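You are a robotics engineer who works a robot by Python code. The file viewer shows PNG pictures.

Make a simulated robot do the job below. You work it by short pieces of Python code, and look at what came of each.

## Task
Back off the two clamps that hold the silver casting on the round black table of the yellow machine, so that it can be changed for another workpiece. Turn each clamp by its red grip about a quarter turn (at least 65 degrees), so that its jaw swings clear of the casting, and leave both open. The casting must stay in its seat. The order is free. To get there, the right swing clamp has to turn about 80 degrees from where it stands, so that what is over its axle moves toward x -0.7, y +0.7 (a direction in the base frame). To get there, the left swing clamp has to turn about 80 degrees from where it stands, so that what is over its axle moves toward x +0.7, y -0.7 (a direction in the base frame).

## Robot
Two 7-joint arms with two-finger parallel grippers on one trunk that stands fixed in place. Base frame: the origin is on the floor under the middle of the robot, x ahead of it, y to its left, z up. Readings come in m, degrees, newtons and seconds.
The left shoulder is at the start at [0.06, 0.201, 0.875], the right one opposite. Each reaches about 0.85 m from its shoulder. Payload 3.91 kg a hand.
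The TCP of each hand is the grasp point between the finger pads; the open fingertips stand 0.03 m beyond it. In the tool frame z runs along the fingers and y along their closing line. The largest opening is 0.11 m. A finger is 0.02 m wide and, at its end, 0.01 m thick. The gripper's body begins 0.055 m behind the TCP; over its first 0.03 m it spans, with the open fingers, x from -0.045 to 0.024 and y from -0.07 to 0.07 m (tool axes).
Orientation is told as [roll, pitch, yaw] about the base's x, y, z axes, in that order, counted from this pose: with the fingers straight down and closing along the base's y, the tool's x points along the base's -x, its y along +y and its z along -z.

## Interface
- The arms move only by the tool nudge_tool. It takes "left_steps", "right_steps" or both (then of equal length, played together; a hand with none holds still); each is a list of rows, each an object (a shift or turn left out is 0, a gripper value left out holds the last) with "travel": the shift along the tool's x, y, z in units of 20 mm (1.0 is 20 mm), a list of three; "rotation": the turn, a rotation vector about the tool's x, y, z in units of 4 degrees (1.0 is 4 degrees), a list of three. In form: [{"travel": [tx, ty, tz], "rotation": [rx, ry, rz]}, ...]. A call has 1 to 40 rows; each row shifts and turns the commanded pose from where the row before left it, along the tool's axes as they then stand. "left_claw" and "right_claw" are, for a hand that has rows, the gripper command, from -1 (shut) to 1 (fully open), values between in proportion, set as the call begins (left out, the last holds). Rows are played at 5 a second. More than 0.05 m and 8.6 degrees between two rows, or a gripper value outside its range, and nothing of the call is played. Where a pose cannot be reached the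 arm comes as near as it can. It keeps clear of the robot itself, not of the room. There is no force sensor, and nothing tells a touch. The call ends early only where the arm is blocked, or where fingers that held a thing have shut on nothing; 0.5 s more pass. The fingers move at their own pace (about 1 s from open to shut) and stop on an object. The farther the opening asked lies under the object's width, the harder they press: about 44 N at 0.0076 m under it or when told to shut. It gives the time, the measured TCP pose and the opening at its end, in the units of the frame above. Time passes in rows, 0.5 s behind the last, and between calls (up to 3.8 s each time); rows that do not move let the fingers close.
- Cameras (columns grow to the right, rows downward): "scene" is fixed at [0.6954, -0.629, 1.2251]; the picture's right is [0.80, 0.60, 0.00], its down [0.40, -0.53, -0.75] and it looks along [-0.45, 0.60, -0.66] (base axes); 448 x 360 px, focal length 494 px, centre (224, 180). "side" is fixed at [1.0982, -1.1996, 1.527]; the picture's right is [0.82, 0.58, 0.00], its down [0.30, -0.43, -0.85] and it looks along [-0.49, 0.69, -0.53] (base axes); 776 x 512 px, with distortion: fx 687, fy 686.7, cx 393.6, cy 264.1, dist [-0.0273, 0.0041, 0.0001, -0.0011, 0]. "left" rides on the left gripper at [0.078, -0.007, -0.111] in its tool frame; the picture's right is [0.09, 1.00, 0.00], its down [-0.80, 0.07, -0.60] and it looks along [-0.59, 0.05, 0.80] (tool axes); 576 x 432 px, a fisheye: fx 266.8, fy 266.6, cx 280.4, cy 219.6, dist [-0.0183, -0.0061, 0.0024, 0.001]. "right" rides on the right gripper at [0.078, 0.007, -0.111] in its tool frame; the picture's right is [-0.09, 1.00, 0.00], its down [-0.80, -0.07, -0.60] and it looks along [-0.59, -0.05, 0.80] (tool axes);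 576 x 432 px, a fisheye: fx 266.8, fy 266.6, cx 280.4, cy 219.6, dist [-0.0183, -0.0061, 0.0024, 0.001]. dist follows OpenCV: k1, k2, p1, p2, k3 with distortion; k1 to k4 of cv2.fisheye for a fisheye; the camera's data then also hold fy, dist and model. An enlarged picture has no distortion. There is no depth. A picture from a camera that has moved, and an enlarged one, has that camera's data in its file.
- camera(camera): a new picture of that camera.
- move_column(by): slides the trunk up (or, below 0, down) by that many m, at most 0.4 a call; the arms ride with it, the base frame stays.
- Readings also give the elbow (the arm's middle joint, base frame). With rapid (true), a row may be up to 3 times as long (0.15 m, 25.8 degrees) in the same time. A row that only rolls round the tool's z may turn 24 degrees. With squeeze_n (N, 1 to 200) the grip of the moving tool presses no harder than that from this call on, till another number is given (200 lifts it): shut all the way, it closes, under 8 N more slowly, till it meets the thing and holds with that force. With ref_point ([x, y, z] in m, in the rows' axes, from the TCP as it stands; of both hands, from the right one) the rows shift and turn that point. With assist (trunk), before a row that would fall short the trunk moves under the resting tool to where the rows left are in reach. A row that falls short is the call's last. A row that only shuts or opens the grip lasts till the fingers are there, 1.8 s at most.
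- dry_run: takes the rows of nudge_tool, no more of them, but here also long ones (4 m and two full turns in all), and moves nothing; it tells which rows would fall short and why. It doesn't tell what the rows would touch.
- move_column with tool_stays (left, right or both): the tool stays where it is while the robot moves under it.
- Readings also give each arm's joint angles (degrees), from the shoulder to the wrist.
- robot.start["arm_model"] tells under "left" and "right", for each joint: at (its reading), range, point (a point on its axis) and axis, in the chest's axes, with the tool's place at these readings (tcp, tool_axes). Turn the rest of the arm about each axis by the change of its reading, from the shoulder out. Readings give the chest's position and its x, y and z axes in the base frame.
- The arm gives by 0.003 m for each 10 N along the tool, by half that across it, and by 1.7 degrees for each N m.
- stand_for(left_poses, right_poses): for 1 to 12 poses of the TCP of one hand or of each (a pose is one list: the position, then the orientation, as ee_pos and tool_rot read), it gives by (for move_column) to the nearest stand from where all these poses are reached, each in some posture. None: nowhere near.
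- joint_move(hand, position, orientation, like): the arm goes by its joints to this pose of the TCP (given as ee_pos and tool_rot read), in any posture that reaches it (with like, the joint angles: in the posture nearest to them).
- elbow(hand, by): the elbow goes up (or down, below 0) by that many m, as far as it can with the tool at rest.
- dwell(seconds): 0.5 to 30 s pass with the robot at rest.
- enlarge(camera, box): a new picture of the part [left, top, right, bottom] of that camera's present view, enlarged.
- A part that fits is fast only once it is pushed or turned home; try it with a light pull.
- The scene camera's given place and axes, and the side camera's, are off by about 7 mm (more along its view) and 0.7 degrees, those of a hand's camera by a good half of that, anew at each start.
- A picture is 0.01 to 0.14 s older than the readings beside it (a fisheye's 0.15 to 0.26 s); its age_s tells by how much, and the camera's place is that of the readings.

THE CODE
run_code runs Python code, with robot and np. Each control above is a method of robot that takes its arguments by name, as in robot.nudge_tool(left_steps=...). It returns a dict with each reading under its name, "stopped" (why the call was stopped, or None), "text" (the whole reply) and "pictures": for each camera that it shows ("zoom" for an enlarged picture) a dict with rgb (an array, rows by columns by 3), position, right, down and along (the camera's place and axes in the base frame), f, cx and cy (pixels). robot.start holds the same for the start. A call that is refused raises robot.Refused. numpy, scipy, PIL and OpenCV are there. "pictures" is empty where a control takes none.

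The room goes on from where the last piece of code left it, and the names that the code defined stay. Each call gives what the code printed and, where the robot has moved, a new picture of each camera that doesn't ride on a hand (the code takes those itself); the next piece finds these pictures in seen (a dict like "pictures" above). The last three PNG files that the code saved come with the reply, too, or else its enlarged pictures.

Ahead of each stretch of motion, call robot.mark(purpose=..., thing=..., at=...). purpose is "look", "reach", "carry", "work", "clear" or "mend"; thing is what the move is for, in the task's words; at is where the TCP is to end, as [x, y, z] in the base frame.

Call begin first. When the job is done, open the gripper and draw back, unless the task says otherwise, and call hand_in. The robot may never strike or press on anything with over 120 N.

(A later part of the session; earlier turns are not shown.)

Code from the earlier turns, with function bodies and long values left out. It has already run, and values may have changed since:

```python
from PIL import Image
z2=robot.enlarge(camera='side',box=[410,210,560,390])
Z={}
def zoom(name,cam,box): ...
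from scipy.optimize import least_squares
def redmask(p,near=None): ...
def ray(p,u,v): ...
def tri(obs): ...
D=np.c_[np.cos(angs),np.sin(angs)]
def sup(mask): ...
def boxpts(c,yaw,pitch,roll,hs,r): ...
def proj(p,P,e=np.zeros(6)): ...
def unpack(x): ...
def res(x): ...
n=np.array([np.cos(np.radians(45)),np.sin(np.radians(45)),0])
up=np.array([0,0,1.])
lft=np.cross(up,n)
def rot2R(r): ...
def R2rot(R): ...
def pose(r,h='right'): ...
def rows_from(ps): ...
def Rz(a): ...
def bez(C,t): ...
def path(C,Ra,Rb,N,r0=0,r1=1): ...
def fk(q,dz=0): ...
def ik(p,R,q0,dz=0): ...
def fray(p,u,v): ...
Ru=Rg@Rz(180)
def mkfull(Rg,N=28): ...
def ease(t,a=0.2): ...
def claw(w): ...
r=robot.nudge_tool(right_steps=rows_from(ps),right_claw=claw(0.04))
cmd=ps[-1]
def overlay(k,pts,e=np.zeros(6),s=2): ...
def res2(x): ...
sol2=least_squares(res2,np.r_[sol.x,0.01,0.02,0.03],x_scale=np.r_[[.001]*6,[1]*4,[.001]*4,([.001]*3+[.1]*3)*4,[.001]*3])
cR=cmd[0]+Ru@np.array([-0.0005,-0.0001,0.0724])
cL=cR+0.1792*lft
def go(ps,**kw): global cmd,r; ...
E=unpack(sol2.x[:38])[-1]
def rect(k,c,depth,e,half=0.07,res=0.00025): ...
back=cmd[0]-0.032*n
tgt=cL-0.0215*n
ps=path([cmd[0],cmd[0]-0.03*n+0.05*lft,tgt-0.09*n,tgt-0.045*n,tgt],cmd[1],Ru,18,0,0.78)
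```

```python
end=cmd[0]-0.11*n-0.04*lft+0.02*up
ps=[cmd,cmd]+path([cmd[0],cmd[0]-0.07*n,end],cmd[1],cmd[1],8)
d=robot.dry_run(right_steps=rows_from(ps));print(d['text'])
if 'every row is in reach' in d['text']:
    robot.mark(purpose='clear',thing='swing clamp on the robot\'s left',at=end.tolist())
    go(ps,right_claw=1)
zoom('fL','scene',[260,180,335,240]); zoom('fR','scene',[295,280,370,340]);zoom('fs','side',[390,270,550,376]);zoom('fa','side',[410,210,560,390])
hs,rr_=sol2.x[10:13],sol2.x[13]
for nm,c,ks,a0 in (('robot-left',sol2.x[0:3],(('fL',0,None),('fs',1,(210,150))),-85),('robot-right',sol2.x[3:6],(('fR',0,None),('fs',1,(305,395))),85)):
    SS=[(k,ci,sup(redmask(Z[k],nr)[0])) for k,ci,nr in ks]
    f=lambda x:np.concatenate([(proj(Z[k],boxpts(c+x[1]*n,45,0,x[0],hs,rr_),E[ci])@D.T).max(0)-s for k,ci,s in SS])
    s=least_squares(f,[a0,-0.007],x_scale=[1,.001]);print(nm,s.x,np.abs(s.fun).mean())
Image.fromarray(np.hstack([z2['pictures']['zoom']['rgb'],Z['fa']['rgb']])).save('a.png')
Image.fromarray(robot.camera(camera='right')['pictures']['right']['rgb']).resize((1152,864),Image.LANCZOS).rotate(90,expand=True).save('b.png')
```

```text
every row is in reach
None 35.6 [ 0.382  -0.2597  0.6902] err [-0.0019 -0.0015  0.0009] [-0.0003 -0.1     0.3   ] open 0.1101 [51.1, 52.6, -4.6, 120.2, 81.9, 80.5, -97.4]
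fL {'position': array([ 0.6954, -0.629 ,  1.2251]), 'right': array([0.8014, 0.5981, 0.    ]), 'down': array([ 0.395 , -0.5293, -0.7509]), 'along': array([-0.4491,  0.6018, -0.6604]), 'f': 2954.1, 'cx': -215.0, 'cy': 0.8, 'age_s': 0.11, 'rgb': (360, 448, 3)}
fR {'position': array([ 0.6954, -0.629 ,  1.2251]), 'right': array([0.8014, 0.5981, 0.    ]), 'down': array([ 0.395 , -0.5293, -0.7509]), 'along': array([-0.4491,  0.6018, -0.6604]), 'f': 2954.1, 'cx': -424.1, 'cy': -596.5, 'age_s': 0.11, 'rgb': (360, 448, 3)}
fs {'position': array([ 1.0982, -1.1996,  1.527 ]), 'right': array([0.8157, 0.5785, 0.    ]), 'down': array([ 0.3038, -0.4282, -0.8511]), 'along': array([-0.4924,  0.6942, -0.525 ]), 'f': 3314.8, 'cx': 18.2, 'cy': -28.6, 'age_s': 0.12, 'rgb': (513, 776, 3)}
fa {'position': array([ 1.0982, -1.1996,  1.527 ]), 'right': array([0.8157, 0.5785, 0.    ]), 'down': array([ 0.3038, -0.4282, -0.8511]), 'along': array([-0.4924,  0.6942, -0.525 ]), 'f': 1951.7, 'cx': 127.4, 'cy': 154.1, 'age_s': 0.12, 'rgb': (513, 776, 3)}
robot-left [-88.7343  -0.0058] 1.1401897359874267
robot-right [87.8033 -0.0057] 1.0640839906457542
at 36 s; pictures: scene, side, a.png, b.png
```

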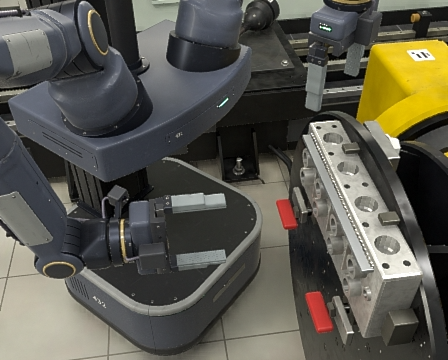

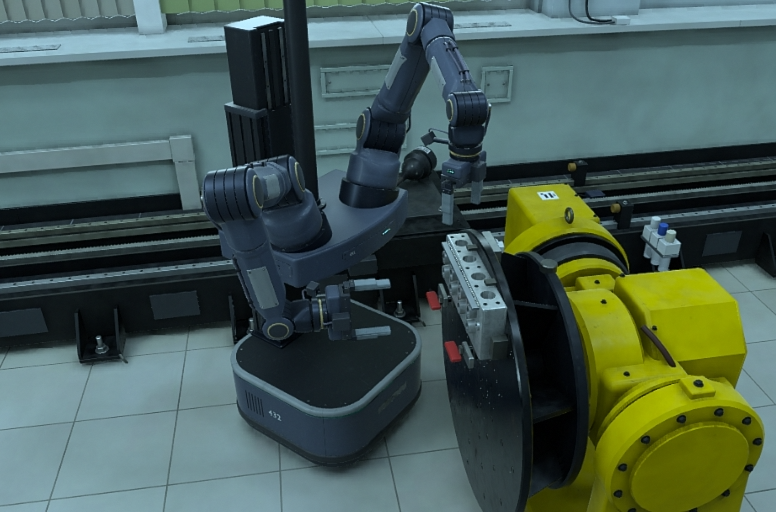

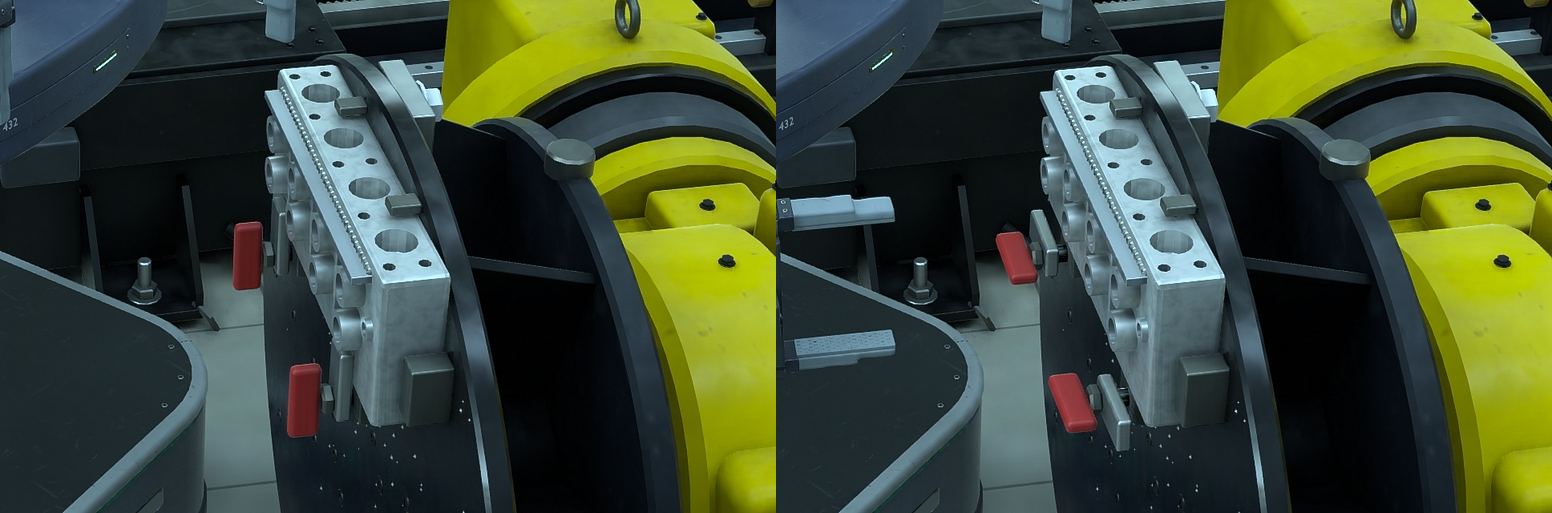

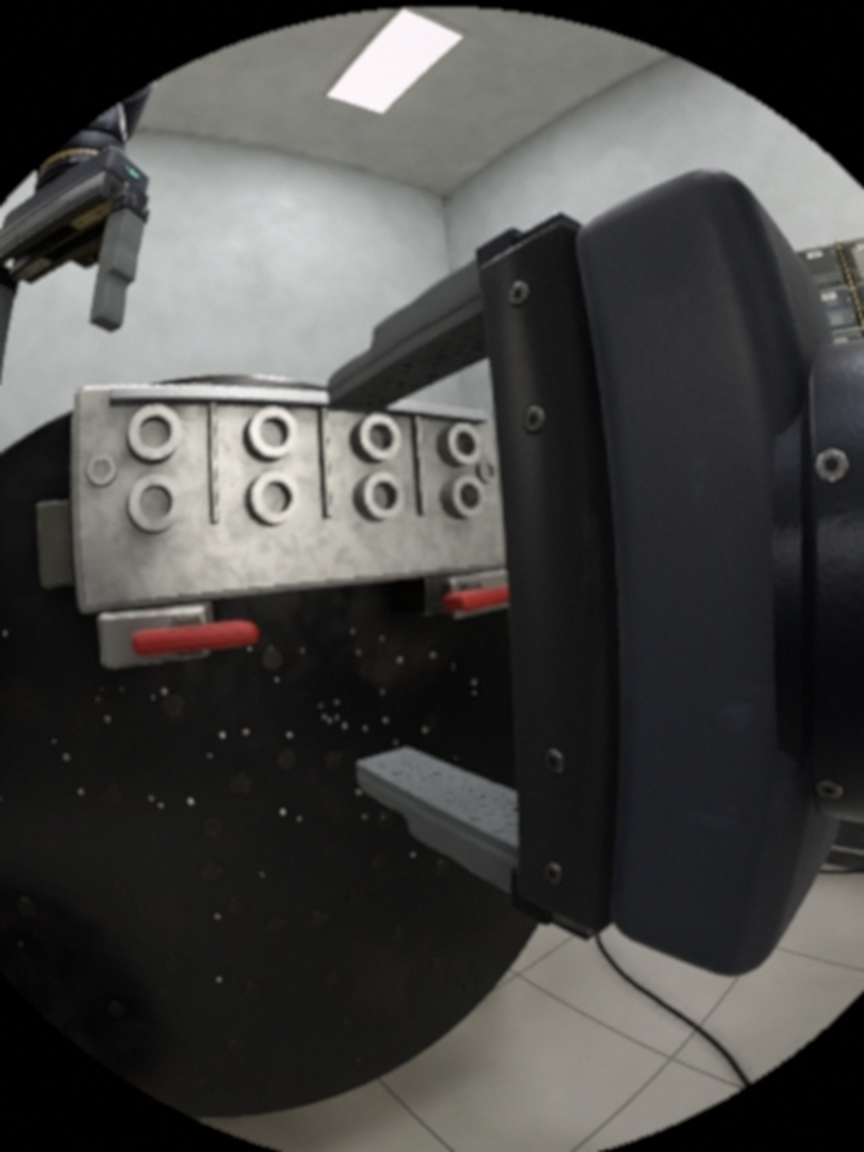

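Request:
hand_in()

```text
Handed in.
```

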